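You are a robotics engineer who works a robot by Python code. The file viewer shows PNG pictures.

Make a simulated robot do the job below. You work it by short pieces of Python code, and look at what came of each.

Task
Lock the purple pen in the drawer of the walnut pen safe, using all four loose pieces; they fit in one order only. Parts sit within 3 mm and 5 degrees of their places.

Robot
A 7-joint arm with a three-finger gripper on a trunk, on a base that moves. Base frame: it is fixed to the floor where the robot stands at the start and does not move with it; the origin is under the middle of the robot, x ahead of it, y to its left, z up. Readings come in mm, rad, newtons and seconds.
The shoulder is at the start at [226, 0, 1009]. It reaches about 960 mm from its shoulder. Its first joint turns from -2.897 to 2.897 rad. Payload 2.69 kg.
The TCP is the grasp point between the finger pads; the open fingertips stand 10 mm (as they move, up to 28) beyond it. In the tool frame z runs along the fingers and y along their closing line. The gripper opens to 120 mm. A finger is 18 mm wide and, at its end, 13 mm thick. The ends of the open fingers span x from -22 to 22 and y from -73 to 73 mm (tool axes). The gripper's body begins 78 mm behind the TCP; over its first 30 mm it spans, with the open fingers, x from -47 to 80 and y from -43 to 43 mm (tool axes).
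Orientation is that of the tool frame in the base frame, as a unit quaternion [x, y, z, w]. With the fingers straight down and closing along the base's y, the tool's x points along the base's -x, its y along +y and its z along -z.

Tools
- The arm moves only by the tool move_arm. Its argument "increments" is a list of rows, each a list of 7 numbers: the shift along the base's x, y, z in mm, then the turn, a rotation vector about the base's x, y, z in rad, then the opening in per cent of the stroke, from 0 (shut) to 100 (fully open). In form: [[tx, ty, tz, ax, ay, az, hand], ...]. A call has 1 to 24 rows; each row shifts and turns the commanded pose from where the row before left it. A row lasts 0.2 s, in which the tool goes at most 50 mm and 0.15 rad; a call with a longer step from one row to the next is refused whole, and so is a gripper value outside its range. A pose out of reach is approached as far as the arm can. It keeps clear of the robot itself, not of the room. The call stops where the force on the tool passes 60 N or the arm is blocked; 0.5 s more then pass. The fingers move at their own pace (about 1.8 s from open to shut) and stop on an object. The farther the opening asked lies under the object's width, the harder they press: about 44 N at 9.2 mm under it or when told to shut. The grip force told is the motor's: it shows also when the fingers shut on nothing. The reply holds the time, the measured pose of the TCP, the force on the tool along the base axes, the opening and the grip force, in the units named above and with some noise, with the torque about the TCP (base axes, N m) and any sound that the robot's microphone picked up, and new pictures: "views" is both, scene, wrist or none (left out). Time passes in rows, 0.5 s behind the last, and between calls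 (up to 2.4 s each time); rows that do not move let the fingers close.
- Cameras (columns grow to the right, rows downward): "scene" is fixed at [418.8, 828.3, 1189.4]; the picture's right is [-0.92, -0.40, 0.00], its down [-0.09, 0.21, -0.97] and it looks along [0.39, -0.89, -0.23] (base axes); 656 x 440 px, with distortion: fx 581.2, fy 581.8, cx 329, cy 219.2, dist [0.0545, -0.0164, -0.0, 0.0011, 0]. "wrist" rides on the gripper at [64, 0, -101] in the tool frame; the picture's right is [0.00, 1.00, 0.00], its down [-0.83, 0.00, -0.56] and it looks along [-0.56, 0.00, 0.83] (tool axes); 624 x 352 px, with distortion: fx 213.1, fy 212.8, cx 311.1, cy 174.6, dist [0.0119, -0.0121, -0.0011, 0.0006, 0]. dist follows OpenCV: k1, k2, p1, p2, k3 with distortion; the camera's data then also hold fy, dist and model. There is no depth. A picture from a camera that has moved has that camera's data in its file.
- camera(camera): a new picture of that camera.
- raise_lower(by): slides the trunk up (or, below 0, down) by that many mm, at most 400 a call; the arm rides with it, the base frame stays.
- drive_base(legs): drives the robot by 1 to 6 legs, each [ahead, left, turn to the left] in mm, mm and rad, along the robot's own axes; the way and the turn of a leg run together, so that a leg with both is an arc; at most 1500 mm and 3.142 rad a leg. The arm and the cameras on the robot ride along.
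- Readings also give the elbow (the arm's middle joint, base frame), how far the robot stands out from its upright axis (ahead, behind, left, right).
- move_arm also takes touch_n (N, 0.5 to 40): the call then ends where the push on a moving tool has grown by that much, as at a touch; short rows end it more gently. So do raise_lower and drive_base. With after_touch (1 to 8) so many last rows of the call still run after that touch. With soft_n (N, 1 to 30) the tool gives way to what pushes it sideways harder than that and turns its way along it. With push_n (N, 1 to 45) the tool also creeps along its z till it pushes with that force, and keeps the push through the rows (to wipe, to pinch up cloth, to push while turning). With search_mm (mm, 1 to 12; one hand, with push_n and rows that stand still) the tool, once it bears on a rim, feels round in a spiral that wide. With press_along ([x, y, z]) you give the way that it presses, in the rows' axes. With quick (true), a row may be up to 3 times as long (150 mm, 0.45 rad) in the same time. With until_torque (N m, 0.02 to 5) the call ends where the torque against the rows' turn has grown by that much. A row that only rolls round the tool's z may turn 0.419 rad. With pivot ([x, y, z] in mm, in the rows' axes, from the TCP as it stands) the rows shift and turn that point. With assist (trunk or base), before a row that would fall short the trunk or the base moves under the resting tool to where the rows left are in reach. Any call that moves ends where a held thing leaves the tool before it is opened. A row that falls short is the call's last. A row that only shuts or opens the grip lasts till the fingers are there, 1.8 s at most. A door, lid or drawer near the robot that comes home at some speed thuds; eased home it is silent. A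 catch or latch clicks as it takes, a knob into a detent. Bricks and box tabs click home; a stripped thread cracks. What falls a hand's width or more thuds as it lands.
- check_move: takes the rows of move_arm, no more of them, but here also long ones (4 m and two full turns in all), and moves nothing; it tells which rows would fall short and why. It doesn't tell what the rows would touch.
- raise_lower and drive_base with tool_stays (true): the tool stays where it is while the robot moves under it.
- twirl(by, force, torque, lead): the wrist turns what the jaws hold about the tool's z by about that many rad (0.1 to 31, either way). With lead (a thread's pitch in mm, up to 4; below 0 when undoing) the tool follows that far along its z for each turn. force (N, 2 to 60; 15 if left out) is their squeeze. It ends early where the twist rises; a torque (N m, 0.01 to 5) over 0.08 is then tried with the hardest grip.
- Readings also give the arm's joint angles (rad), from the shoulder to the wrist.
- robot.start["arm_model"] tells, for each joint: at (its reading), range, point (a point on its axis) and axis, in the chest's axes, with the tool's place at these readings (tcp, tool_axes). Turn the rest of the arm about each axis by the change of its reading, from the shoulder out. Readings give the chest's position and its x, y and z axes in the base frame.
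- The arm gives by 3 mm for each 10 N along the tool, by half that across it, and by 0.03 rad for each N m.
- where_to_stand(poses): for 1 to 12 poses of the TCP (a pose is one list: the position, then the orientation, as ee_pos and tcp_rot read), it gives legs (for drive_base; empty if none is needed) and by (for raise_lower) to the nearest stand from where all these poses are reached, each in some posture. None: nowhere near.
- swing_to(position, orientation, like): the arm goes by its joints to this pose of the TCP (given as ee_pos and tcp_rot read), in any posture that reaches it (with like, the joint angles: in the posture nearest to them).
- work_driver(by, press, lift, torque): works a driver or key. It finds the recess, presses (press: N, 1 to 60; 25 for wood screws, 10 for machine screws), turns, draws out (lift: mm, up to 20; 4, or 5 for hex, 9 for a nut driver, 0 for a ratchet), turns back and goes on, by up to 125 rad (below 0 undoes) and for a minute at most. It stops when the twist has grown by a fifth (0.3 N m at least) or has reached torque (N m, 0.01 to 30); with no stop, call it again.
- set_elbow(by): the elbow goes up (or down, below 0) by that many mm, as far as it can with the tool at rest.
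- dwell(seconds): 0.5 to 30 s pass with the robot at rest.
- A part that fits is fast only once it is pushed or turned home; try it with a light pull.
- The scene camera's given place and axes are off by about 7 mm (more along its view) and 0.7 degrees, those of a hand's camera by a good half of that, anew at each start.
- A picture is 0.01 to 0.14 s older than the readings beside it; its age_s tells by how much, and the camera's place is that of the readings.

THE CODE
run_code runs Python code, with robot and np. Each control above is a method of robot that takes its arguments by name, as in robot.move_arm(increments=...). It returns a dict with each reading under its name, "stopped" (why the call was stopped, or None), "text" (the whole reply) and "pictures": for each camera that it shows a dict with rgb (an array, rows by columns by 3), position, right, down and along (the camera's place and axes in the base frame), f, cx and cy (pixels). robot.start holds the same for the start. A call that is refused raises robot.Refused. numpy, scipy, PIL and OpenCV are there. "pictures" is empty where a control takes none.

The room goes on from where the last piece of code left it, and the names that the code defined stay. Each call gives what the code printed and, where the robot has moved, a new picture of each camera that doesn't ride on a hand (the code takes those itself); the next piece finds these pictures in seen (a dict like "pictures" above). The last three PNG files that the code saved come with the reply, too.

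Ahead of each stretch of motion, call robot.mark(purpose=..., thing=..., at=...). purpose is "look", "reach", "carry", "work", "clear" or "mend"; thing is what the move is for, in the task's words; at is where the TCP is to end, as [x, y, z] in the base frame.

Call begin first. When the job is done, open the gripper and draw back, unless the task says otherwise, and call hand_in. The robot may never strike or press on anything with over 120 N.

Request:
begin()

```text
The code runs in /workdir/runs/start0.
clock: 0.0
ee_pos: [569.5, 78.4, 1119.3]
tcp_rot: [0.0, 1.0, 0.0, -0.001]
ft_force: [0.8, -0.3, -0.7]
moment: [0.02, -0.02, -0.01]
width: 119.7
finger_force: 0.0
joint angles: [0.846, 2.011, -0.906, 1.838, -0.908, 2.011, -1.845]
elbow: [454.2, -216.8, 1179.9]
trunk travel left (down, up): [-586.0, 28.0]
robot x, y, heading: [-1.3, 0.4, 0.002]
stands out: [616.0, 306.0, 306.0, 306.0]
chest position: [125.6, 0.2, 1008.0]
chest axes: [[1.0, 0.0, 0.0], [0.0, 1.0, 0.0], [0.0, 0.0, 1.0]]
at 0 s; pictures: scene
```

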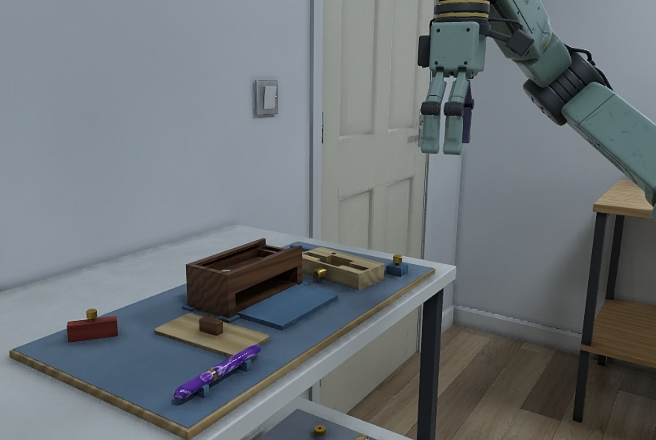

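```python
from PIL import Image
import cv2
print(robot.start.keys())
print(robot.start['arm_model'])
s=robot.camera(camera='scene'); w=robot.camera(camera='wrist')
print(s['text']); print(w['text'])
ps=s['pictures']['scene']; pw=w['pictures']['wrist']
for p in (ps,pw):
    print({k:v for k,v in p.items() if k!='rgb'})
def save(p,name,box=None,scale=2):
    im=Image.fromarray(p['rgb'] if isinstance(p,dict) else p)
    if box: im=im.crop(box)
    im=im.resize((int(im.width*scale),int(im.height*scale)),Image.LANCZOS); im.save(name)
save(ps,'s0.png',(0,200,470,440),3.5)
save(pw,'w0.png',None,2.5)
save(ps,'s1.png',(170,225,430,345),6)
```

```text
dict_keys(['stopped', 'text', 'clock', 'ee_pos', 'tcp_rot', 'ft_force', 'moment', 'width', 'finger_force', 'joint angles', 'elbow', 'trunk travel left (down, up)', 'robot x, y, heading', 'stands out', 'chest position', 'chest axes', 'pictures', 'arm_model'])
{'at': [0.84718, 2.01027, -0.9067, 1.83766, -0.9074, 2.00992, -1.84411], 'range': [[-2.86234, 2.86234], [-1.15192, 2.16421], [-2.56563, 2.56563], [0.03491, 2.56563], [-2.86234, 2.86234], [-2.00713, 2.00713], [-3.00197, 3.00197]], 'point': [[100.0, 0.0, 100.0], [100.0, 0.0, 0.0], [164.7, -73.2, 46.0], [330.4, -218.8, 172.9], [382.7, -134.9, 241.6], [442.4, 78.4, 345.8], [442.5, 78.5, 275.8]], 'axis': [[0.0, 0.0, -1.0], [-0.7494, -0.6621, 0.0], [0.5991, -0.6782, 0.4255], [-0.6838, -0.157, 0.7126], [0.2438, 0.8713, 0.4259], [-0.9629, 0.2697, -0.0005], [0.0006, 0.0006, -1.0]], 'slides': [False, False, False, False, False, False, False], 'tcp': [442.6, 78.6, 110.4], 'tool_axes': [[-1.0, -0.0002, -0.0006], [-0.0002, 1.0, 0.0006], [0.0006, 0.0006, -1.0]]}
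taken
taken
{'position': array([ 418.8,  828.3, 1189.4]), 'right': array([-0.9163, -0.4004,  0.    ]), 'down': array([-0.0917,  0.2099, -0.9734]), 'along': array([ 0.3898, -0.892 , -0.2291]), 'f': 581.2, 'cx': 329.0, 'cy': 219.2, 'fy': 581.8, 'dist': array([ 0.0545, -0.0164, -0.    ,  0.0011,  0.    ]), 'model': 'radial', 'age_s': 0.086}
{'position': array([ 503.1,   78.3, 1220.9]), 'right': array([-0.0053,  1.    , -0.    ]), 'down': array([0.8302, 0.0044, 0.5576]), 'along': array([ 0.5575,  0.003 , -0.8302]), 'f': 213.1, 'cx': 311.1, 'cy': 174.6, 'fy': 212.8, 'dist': array([ 0.0119, -0.0121, -0.0011,  0.0006,  0.    ]), 'model': 'radial', 'age_s': 0.027}
at 0 s; pictures: s0.png, w0.png, s1.png
```

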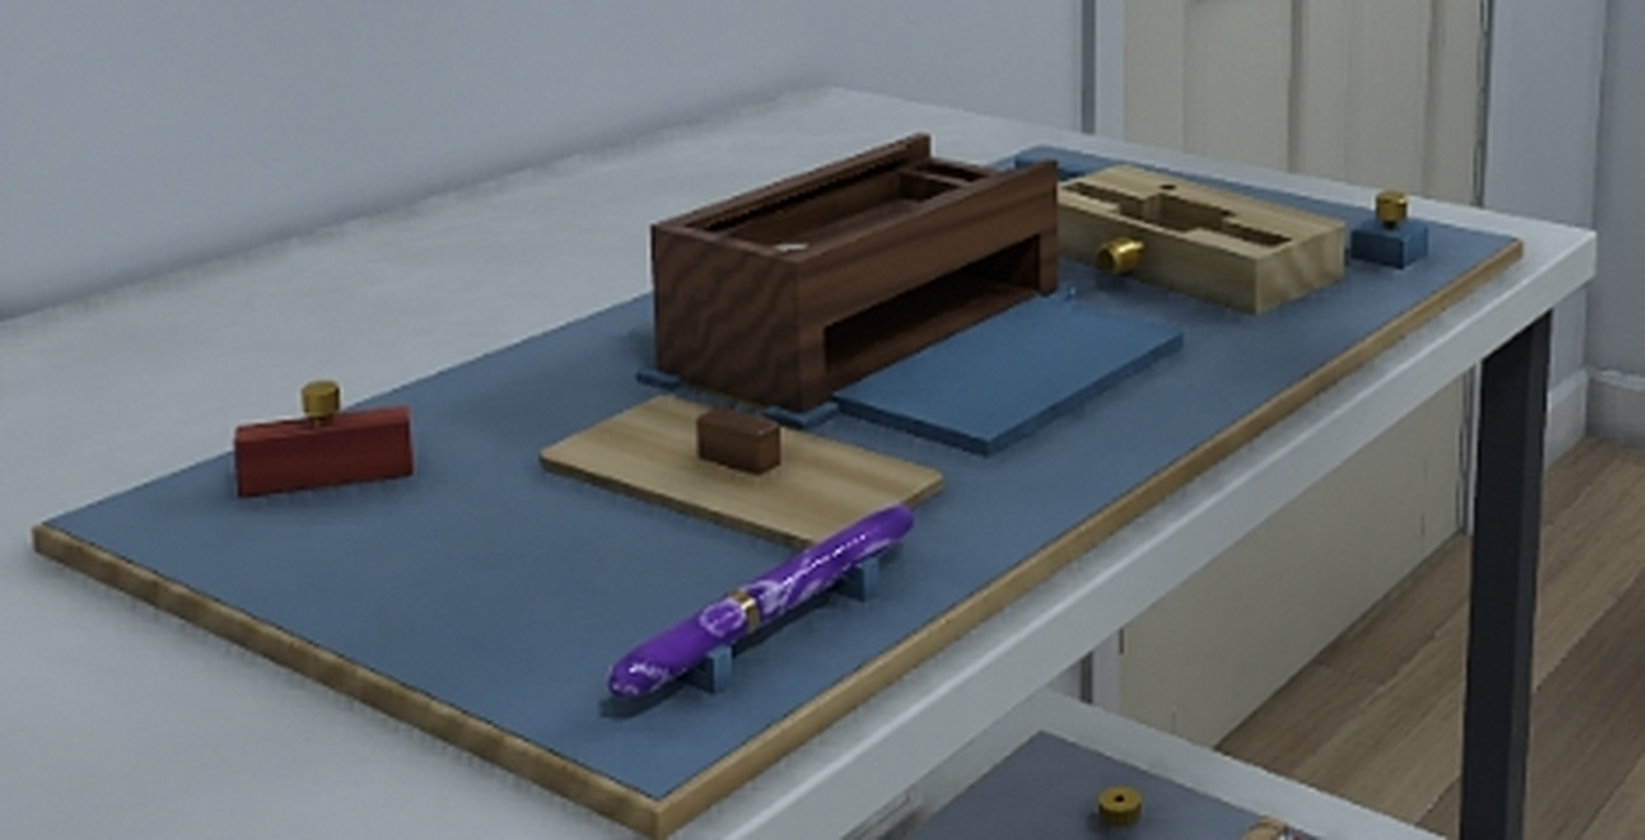

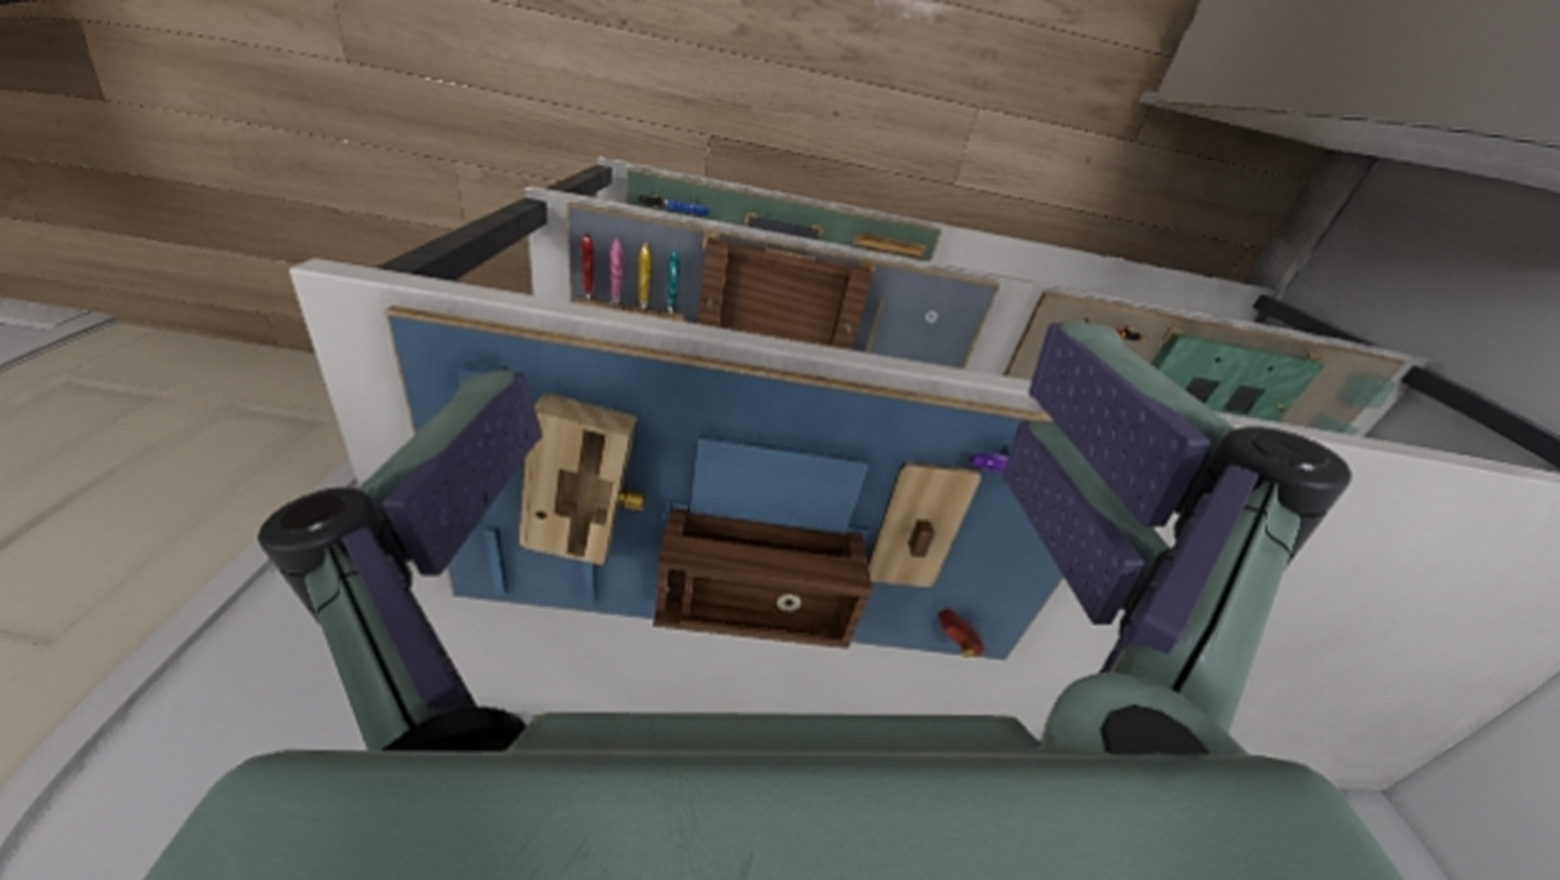

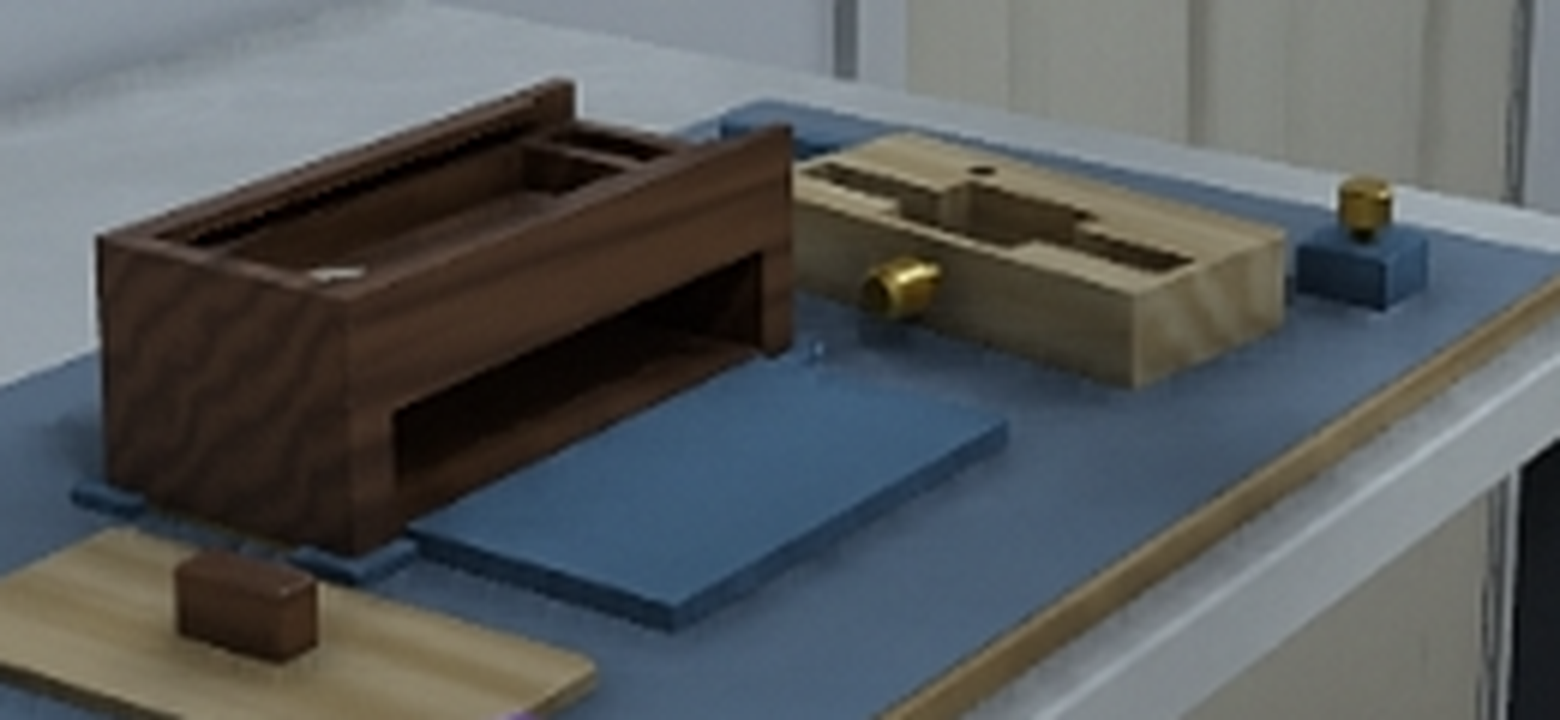

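```python
from scipy.spatial.transform import Rotation as Rot
from scipy.optimize import least_squares
from PIL import ImageDraw
def grab(cam,n=6):
    L=[robot.camera(camera=cam) for i in range(n)]
    P=[l['pictures'][cam] for l in L]
    p=dict(P[-1]); p['rgb']=np.clip(np.mean([q['rgb'].astype(float) for q in P],0)+.5,0,255).astype(np.uint8)
    for k in ('position','right','down','along'): p[k]=np.mean([q[k] for q in P],0)
    return p
S0=grab('scene',10); W0=grab('wrist',10)
print({k:v for k,v in W0.items() if k!='rgb'})
print(robot.camera(camera='wrist').keys())
def zoom(p,name,box,scale=6,gamma=0.75,step=10,pts=None,lines=None):
    a=p['rgb'] if isinstance(p,dict) else p
    a=(255*(a/255.)**gamma).astype(np.uint8)
    im=Image.fromarray(a).crop(box); im=im.resize((int(im.width*scale),int(im.height*scale)),Image.BICUBIC)
    d=ImageDraw.Draw(im)
    T=lambda u,v:((u+.5-box[0])*scale,(v+.5-box[1])*scale)
    for u in range((box[0]//step+1)*step,box[2],step):
        x=T(u,0)[0]; d.line([x,0,x,8],fill='yellow'); d.text((x-8,10),str(u),fill='yellow')
        for v in range((box[1]//step+1)*step,box[3],step):
            y=T(u,v)[1]; d.point([(x,y),(x+1,y),(x,y+1),(x+1,y+1)],fill='cyan')
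    for v in range((box[1]//step+1)*step,box[3],step):
        y=T(0,v)[1]; d.line([0,y,8,y],fill='yellow'); d.text((10,y-5),str(v),fill='yellow')
    if lines is not None:
        for l in lines:
            d.line([T(*q) for q in l],fill=(0,255,0),width=1)
    if pts is not None:
        for q in pts:
            x,y=T(*q); d.ellipse([x-3,y-3,x+3,y+3],outline='red')
    im.save(name)
zoom(W0,'a.png',(170,135,300,260),9)
zoom(W0,'b.png',(255,160,430,275),8)
zoom(S0,'c.png',(175,228,345,335),9)
```

```text
{'position': array([ 503.1,   78.3, 1220.9]), 'right': array([-0.0053,  1.    ,  0.    ]), 'down': array([0.8302, 0.0044, 0.5576]), 'along': array([ 0.5575,  0.003 , -0.8302]), 'f': 213.1, 'cx': 311.1, 'cy': 174.6, 'fy': 212.8, 'dist': array([ 0.0119, -0.0121, -0.0011,  0.0006,  0.    ]), 'model': 'radial', 'age_s': 0.027}
dict_keys(['stopped', 'text', 'taken', 'pictures'])
at 0 s; pictures: a.png, b.png, c.png
```

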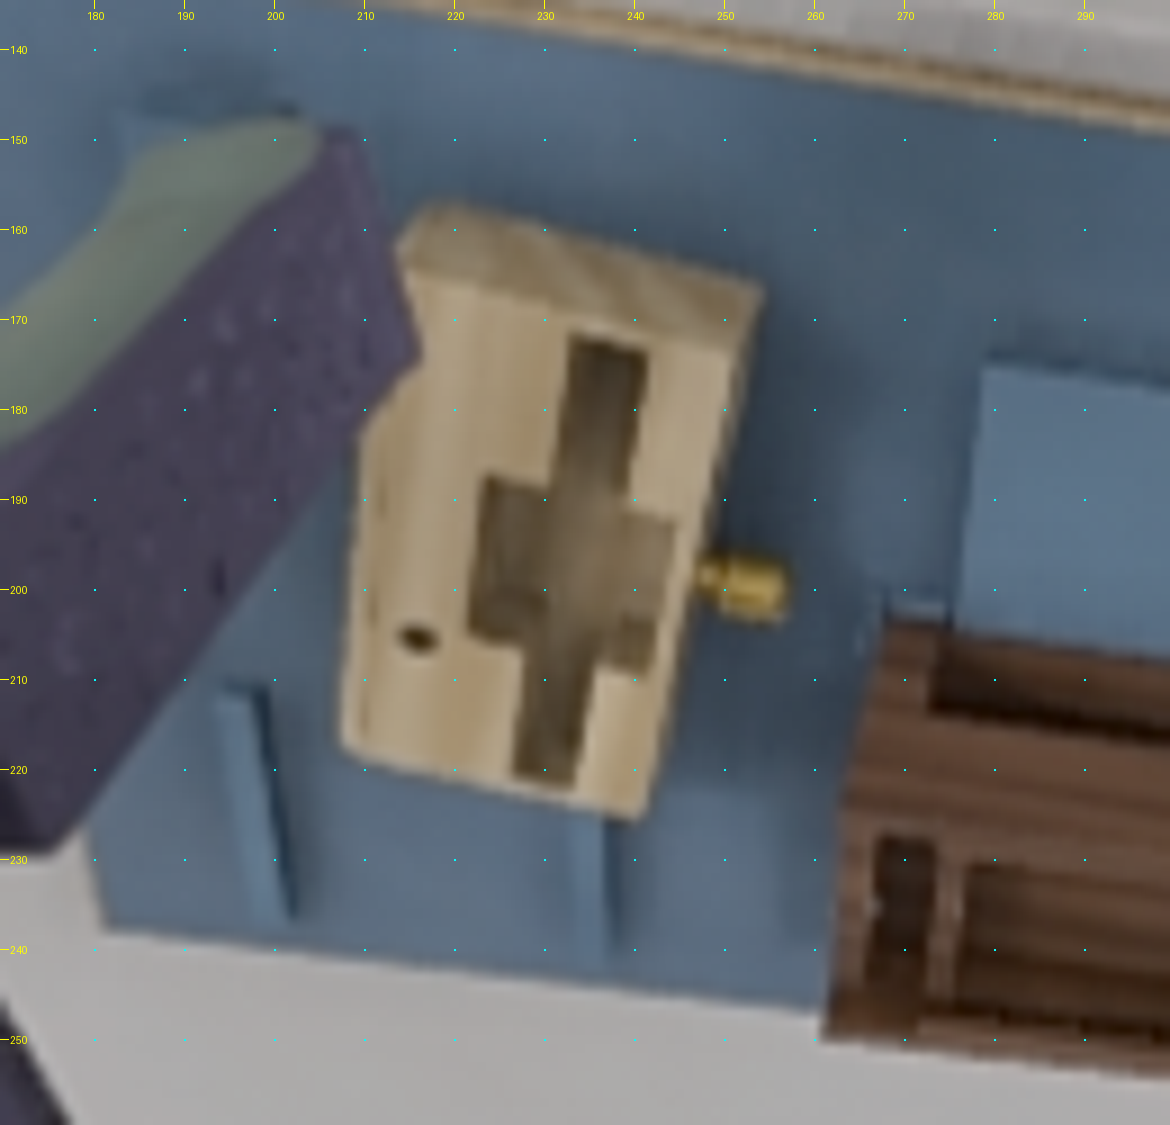

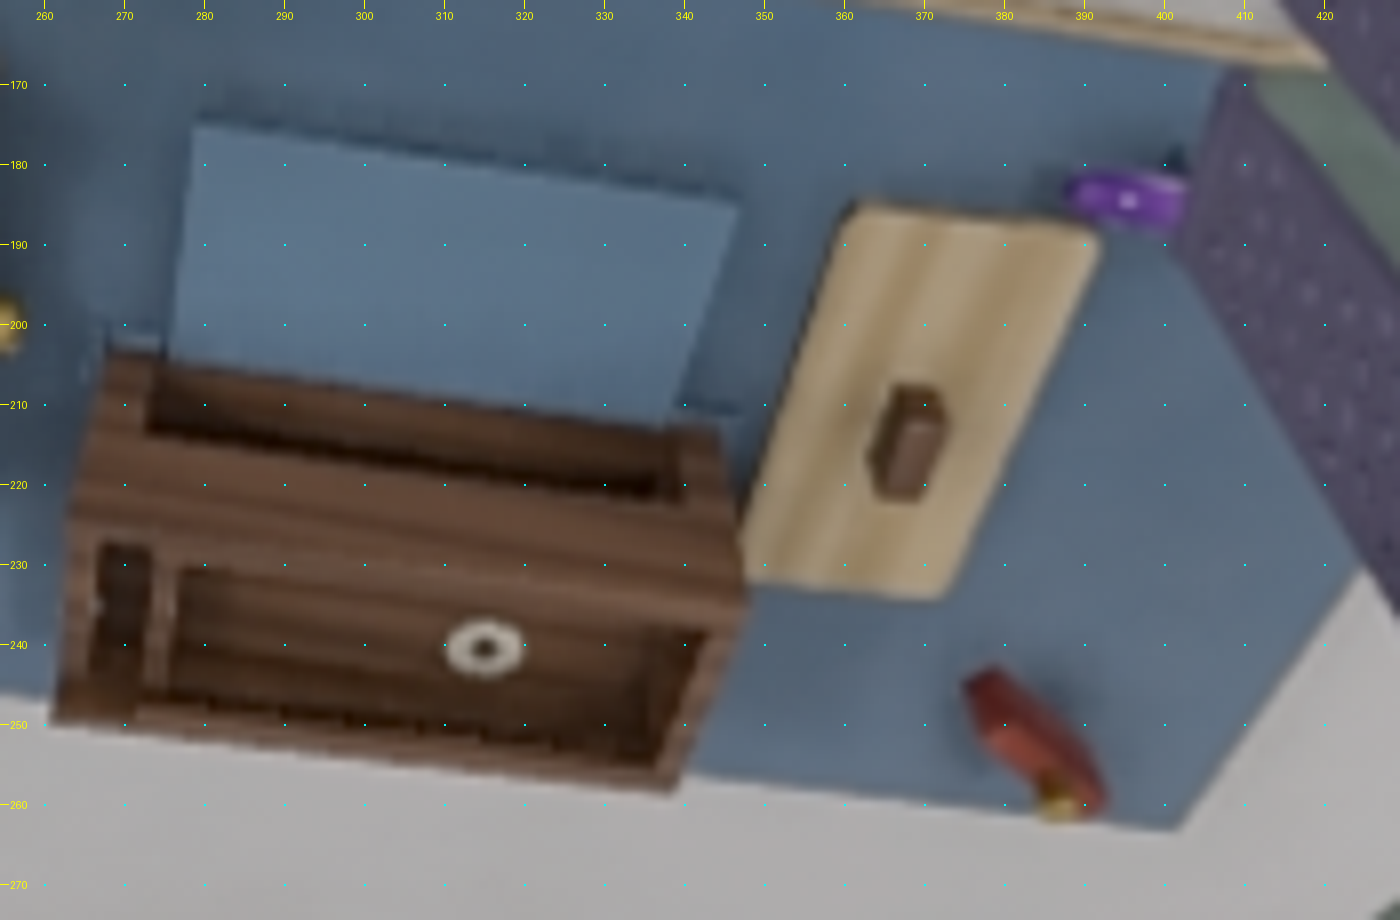

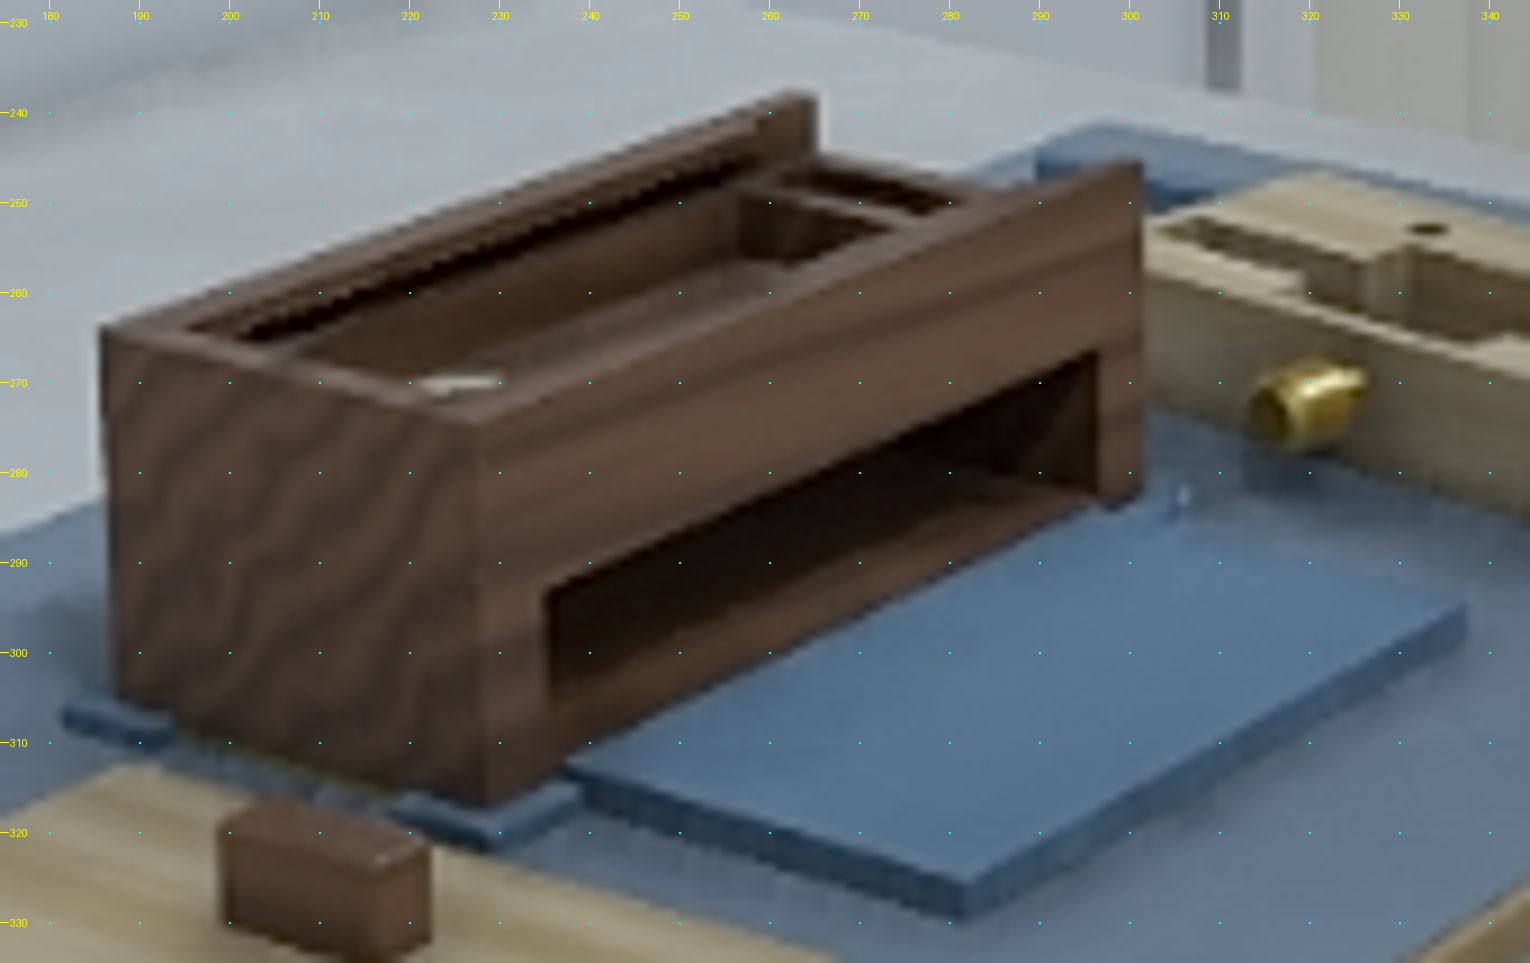

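```python
zoom(S0,'a.png',(285,230,460,310),9)
zoom(S0,'b.png',(140,300,290,420),9)
zoom(S0,'c.png',(0,295,200,440),7)
```

```text
at 0 s; pictures: a.png, b.png, c.png
```

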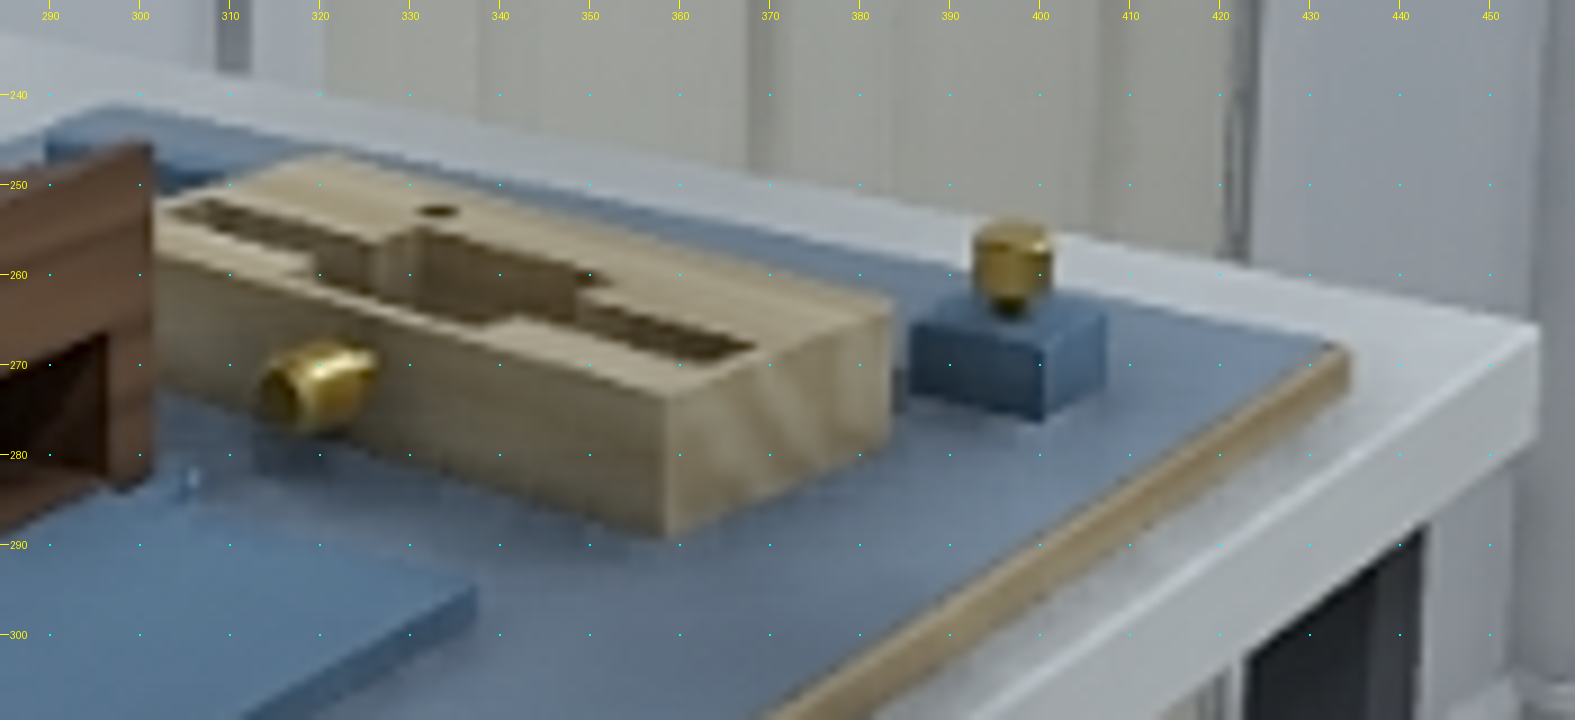

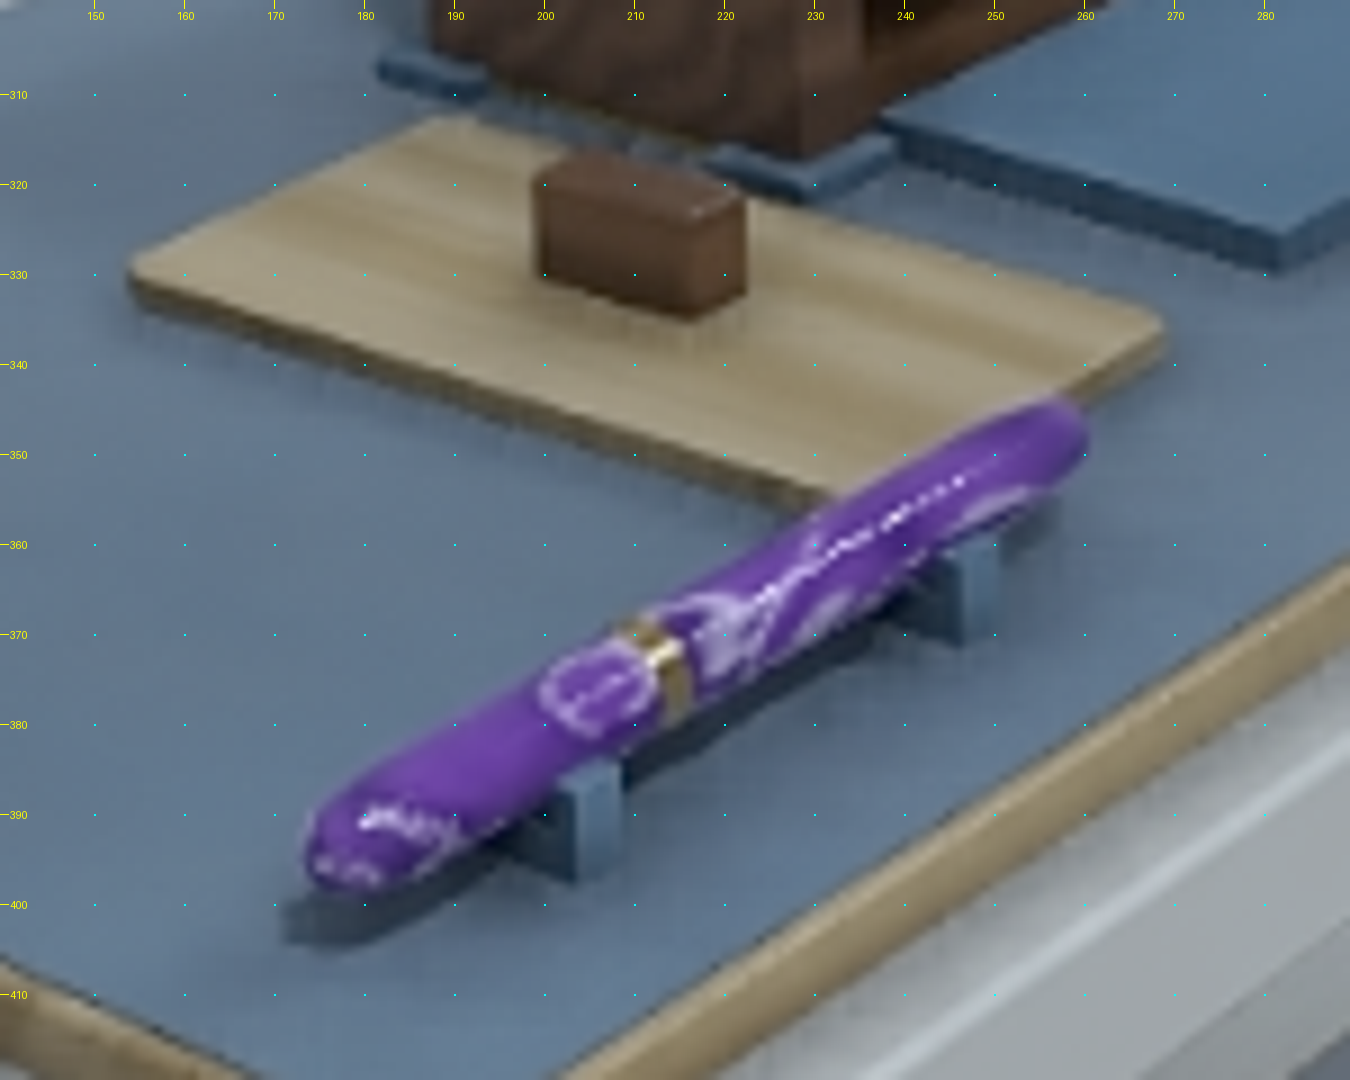

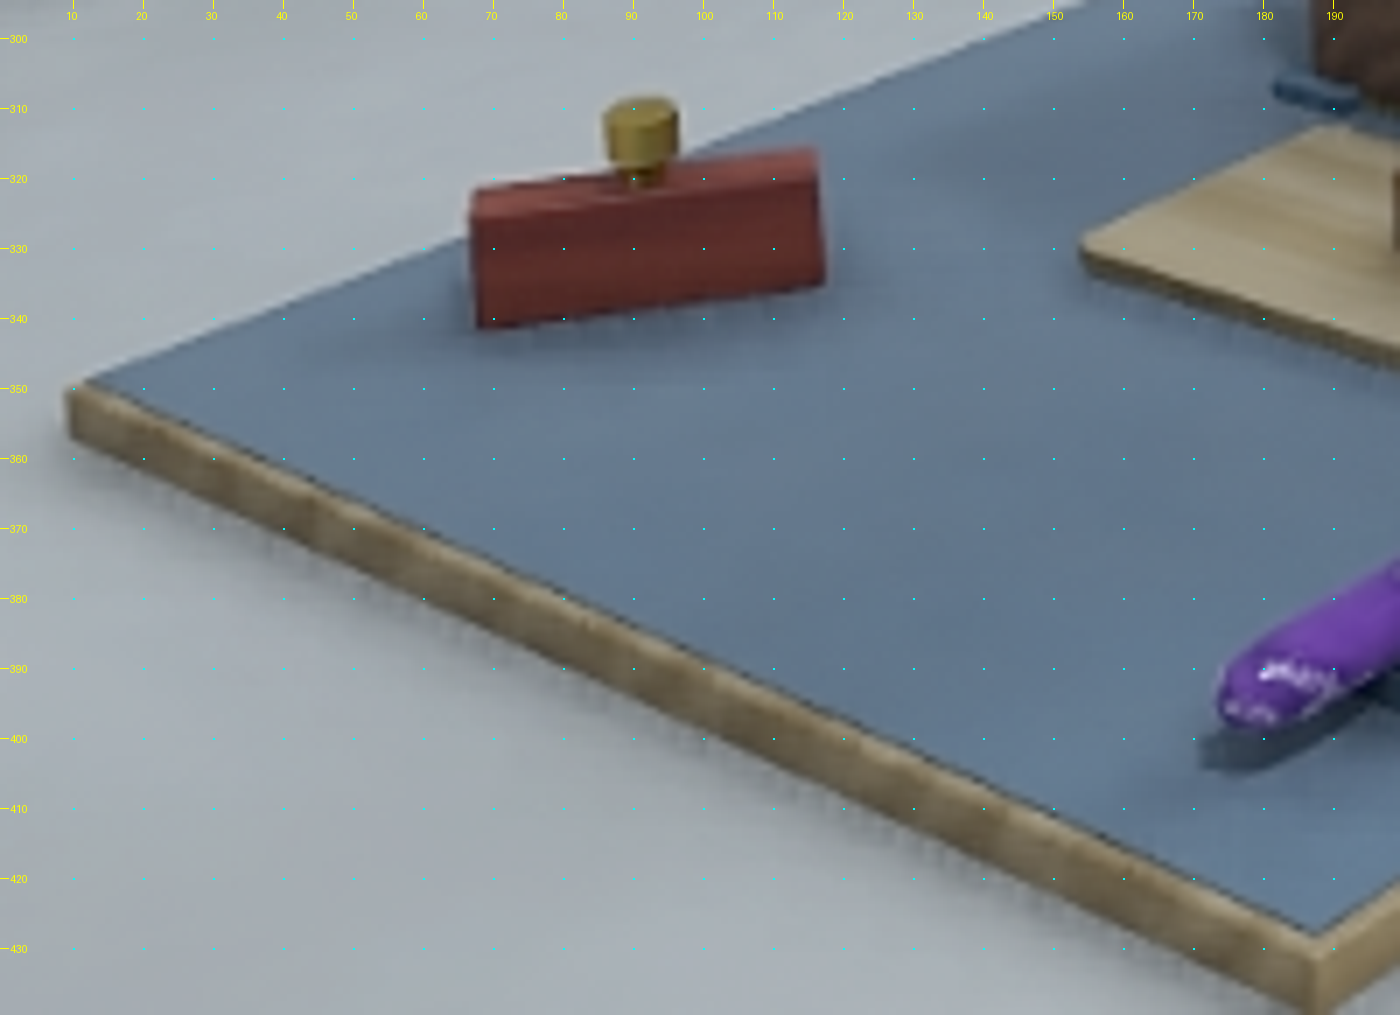

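```python
np.set_printoptions(precision=2,suppress=True,linewidth=160)
def K(p): return np.array([[p['f'],0,p['cx']],[0,p['fy'],p['cy']],[0,0,1.]])
def RM(p):
    M=np.array([p['right'],p['down'],p['along']]).T
    u,s_,vt=np.linalg.svd(M); return u@vt
def ray(p,uv):
    q=cv2.undistortPoints(np.array([[uv]],float),K(p),np.array(p['dist']))[0,0]
    d=RM(p)@np.array([q[0],q[1],1]); return np.array(p['position'],float),d/np.linalg.norm(d)
def proj(p,X):
    X=np.atleast_2d(np.array(X,float)); c=(X-p['position'])@RM(p)
    x=c[:,0]/c[:,2]; y=c[:,1]/c[:,2]; k1,k2,p1,p2,k3=p['dist']; r2=x*x+y*y
    f=1+k1*r2+k2*r2*r2
    xd=x*f+2*p1*x*y+p2*(r2+2*x*x); yd=y*f+p1*(r2+2*y*y)+2*p2*x*y
    return np.c_[p['f']*xd+p['cx'],p['fy']*yd+p['cy']]
def onz(p,uv,z):
    o,d=ray(p,uv); return o+d*(z-o[2])/d[2]
def tri(obs):
    A=np.zeros((3,3));b=np.zeros(3);rs=[]
    for p,uv in obs:
        o,d=ray(p,uv);M=np.eye(3)-np.outer(d,d);A+=M;b+=M@o;rs.append((o,M))
    X=np.linalg.solve(A,b); return X,np.array([np.linalg.norm(M@(X-o)) for o,M in rs])
pairs={
'box_top_FL':((227.5,274.3),(348,235)),
'box_top_BL':((185.5,263.8),(339,258.8)),
'box_top_FR':((301.3,245.3),(263,224.5)),
'box_top_BR':((262.5,237.4),(260.8,250)),
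'apron_FL':((281.5,325.4),(347,185.3)),
'apron_FR':((337.3,294.5),(278.7,175)),
'drw_top_near_knob':((358.5,273.5),(250.8,173.8)),
'drw_bot_near_knob':((358.5,289.3),(254.5,166.5)),
'drw_top_far_back':((320,246.3),(207.2,218)),
'drw_hole':((333,253),(216,205.5)),
'mat_BL':((9,350),(402,263.3)),
'mat_BR':((297,241),(181,237.7)),
'mat_FR':((434,268),(156,125)),
'keyknob':((91,310),(386.7,260.5)),
'lidh':((210.5,319.5),(368,217.3)),
'penend':((259,346),(387.5,183)),
'knobend':((316,273.5),(256.7,200.5)),
}
for k,(a,b) in pairs.items():
    X,e=tri([(S0,a),(W0,b)]); print(k,X,e)
```

```text
box_top_FL [866.54 159.48 918.46] [4.5 4.5]
box_top_BL [949.2  146.67 919.49] [4.86 4.86]
box_top_FR [835.84 -17.99 918.75] [4.98 4.98]
box_top_BR [919.47 -33.11 918.97] [5.6 5.6]
apron_FL [781.11 157.6  855.13] [4.16 4.16]
apron_FR [756.38  12.58 854.44] [4.86 4.86]
drw_top_near_knob [739.04 -37.68 876.73] [5.04 5.04]
drw_bot_near_knob [738.44 -36.3  849.83] [4.69 4.69]
drw_top_far_back [ 862.54 -155.73  877.03] [6.6 6.6]
drw_hole [ 822.94 -125.96  877.23] [5.74 5.74]
mat_BL [1074.55  350.5   847.45] [4.99 4.99]
mat_BR [ 967.63 -265.64  847.5 ] [7.27 7.27]
mat_FR [ 650.41 -201.73  850.45] [4.62 4.62]
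keyknob [1004.2   279.61  886.41] [5.18 5.18]
lidh [861.38 211.83 870.97] [4.46 4.46]
penend [769.06 240.03 862.48] [4.05 4.05]
knobend [818.3  -39.72 864.78] [5.25 5.25]
at 0 s; pictures: none, as the robot has not moved
```

```python
zoom(S0,'a.png',(400,0,520,165),7)
zoom(W0,'b.png',(90,120,240,310),6)
zoom(W0,'c.png',(390,110,560,310),6)
```

```text
at 0 s; pictures: a.png, b.png, c.png
```

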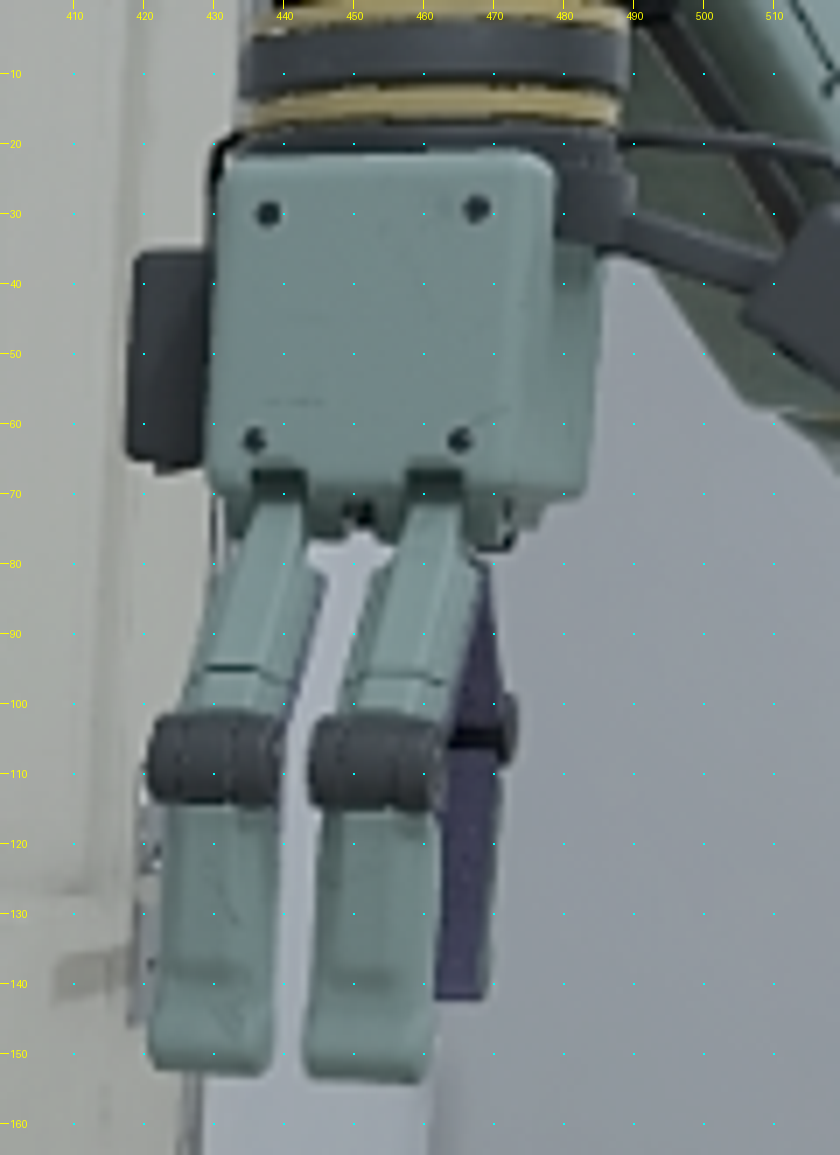

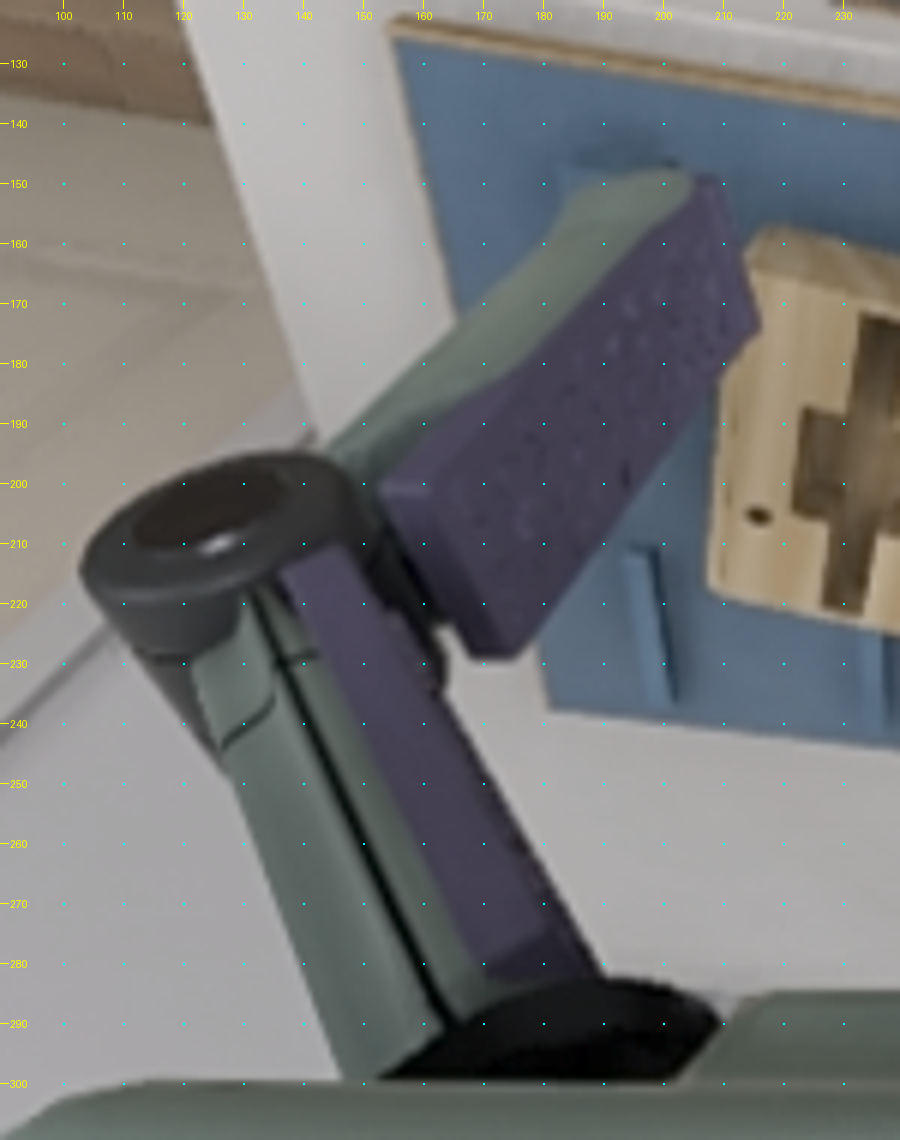

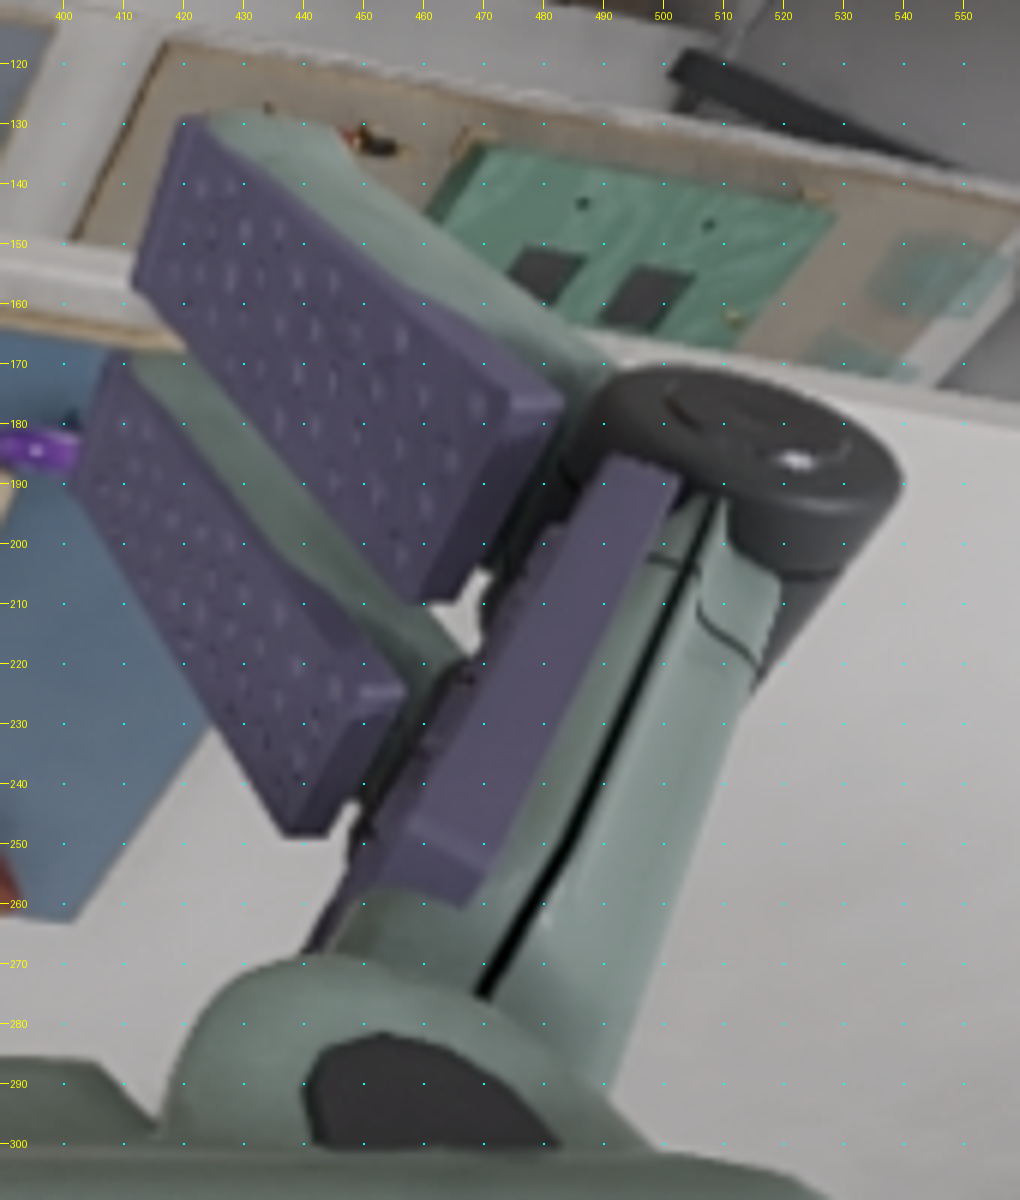

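```python
st=robot.start
print(st['ee_pos'],st['tcp_rot'])
R0=Rot.from_quat(st['tcp_rot']).as_matrix(); t0=np.array(st['ee_pos'])
print('cam in tool',R0.T@(W0['position']-t0)); print(np.round(R0.T@RM(W0),4).tolist())
a_=np.arctan2(0.5576,0.8302)
Rc_nom=np.array([[0,1,0],[-np.cos(a_),0,-np.sin(a_)],[-np.sin(a_),0,np.cos(a_)]]).T
tc_nom=np.array([64,0,-101.])
def mkcam(p,R,t):
    q=dict(p); q['position']=np.array(t); q['right'],q['down'],q['along']=R[:,0],R[:,1],R[:,2]; return q
padpix=np.array([(208.8,148.7),(216.5,174.5),(161,201),(175.5,229.3),(419,129),(411,156.7),(474.5,176.5),(457.5,210),(407.5,168),(401,190),(449.5,224.5),(436.5,249)])
def padpts(w,hw,zt,zb,c=13):
    P=[]
    for y,x0 in ((-w/2,0),(w/2,c),(w/2,-c)):
        P+=[(x0+hw,y,zt),(x0-hw,y,zt),(x0+hw,y,zb),(x0-hw,y,zb)]
    return np.array(P)
def f(x):
    c=mkcam(W0,Rc_nom@Rot.from_rotvec(x[3:6]).as_matrix(),tc_nom+x[:3])
    return np.r_[(proj(c,padpts(119.8,x[6],10,x[7]))-padpix).ravel()/0.4,x[:3]/3,x[3:6]/0.006]
r=least_squares(f,np.r_[np.zeros(6),9,-30]); print(r.x[:3],np.degrees(r.x[3:6]),r.x[6:],r.fun*0.4)
def Q(psi): return (Rot.from_euler('z',psi,degrees=True)*Rot.from_quat([0,1,0,0]))
poses=[[780,305,890]+list(Q(-100).as_quat()),[808,-96,890]+list(Q(-195).as_quat()),[790,80,895]+list(Q(-100).as_quat()),[715,-160,900]+list(Q(-100).as_quat()),[910,95,930]+list(Q(-100).as_quat()),[861,212,885]+list(Q(-185).as_quat()),[865,-85,945]+list(Q(-100).as_quat()),[1004,280,900]+list(Q(-140).as_quat()),[1004,280,1000]+list(Q(-140).as_quat())]
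print(robot.where_to_stand(poses=[[float(v) for v in p] for p in poses])['text'])
```

```text
[569.5, 78.4, 1119.3] [0.0, 1.0, 0.0, -0.001]
cam in tool [  66.6    -0.1  -101.47]
[[0.0053, -0.829, -0.5592], [1.0, 0.0044, 0.003], [-0.0, -0.5592, 0.829]]
[ 0.32 -0.85 -1.95] [ 0.81  0.39 -0.27] [  8.44 -37.21] [-0.05  0.01 -0.87 -1.49  0.61  0.13  0.44  1.18  0.6  -0.32  0.47 -1.01 -0.07 -1.13 -0.52 -0.41  0.06  0.69  0.06  0.35 -0.51  0.72 -0.24  1.15  0.04 -0.11
 -0.26  0.94  0.45 -0.32]
legs: [[300.0, 75.0, 0.0]]
by: 0.0
at 0 s; pictures: scene
```

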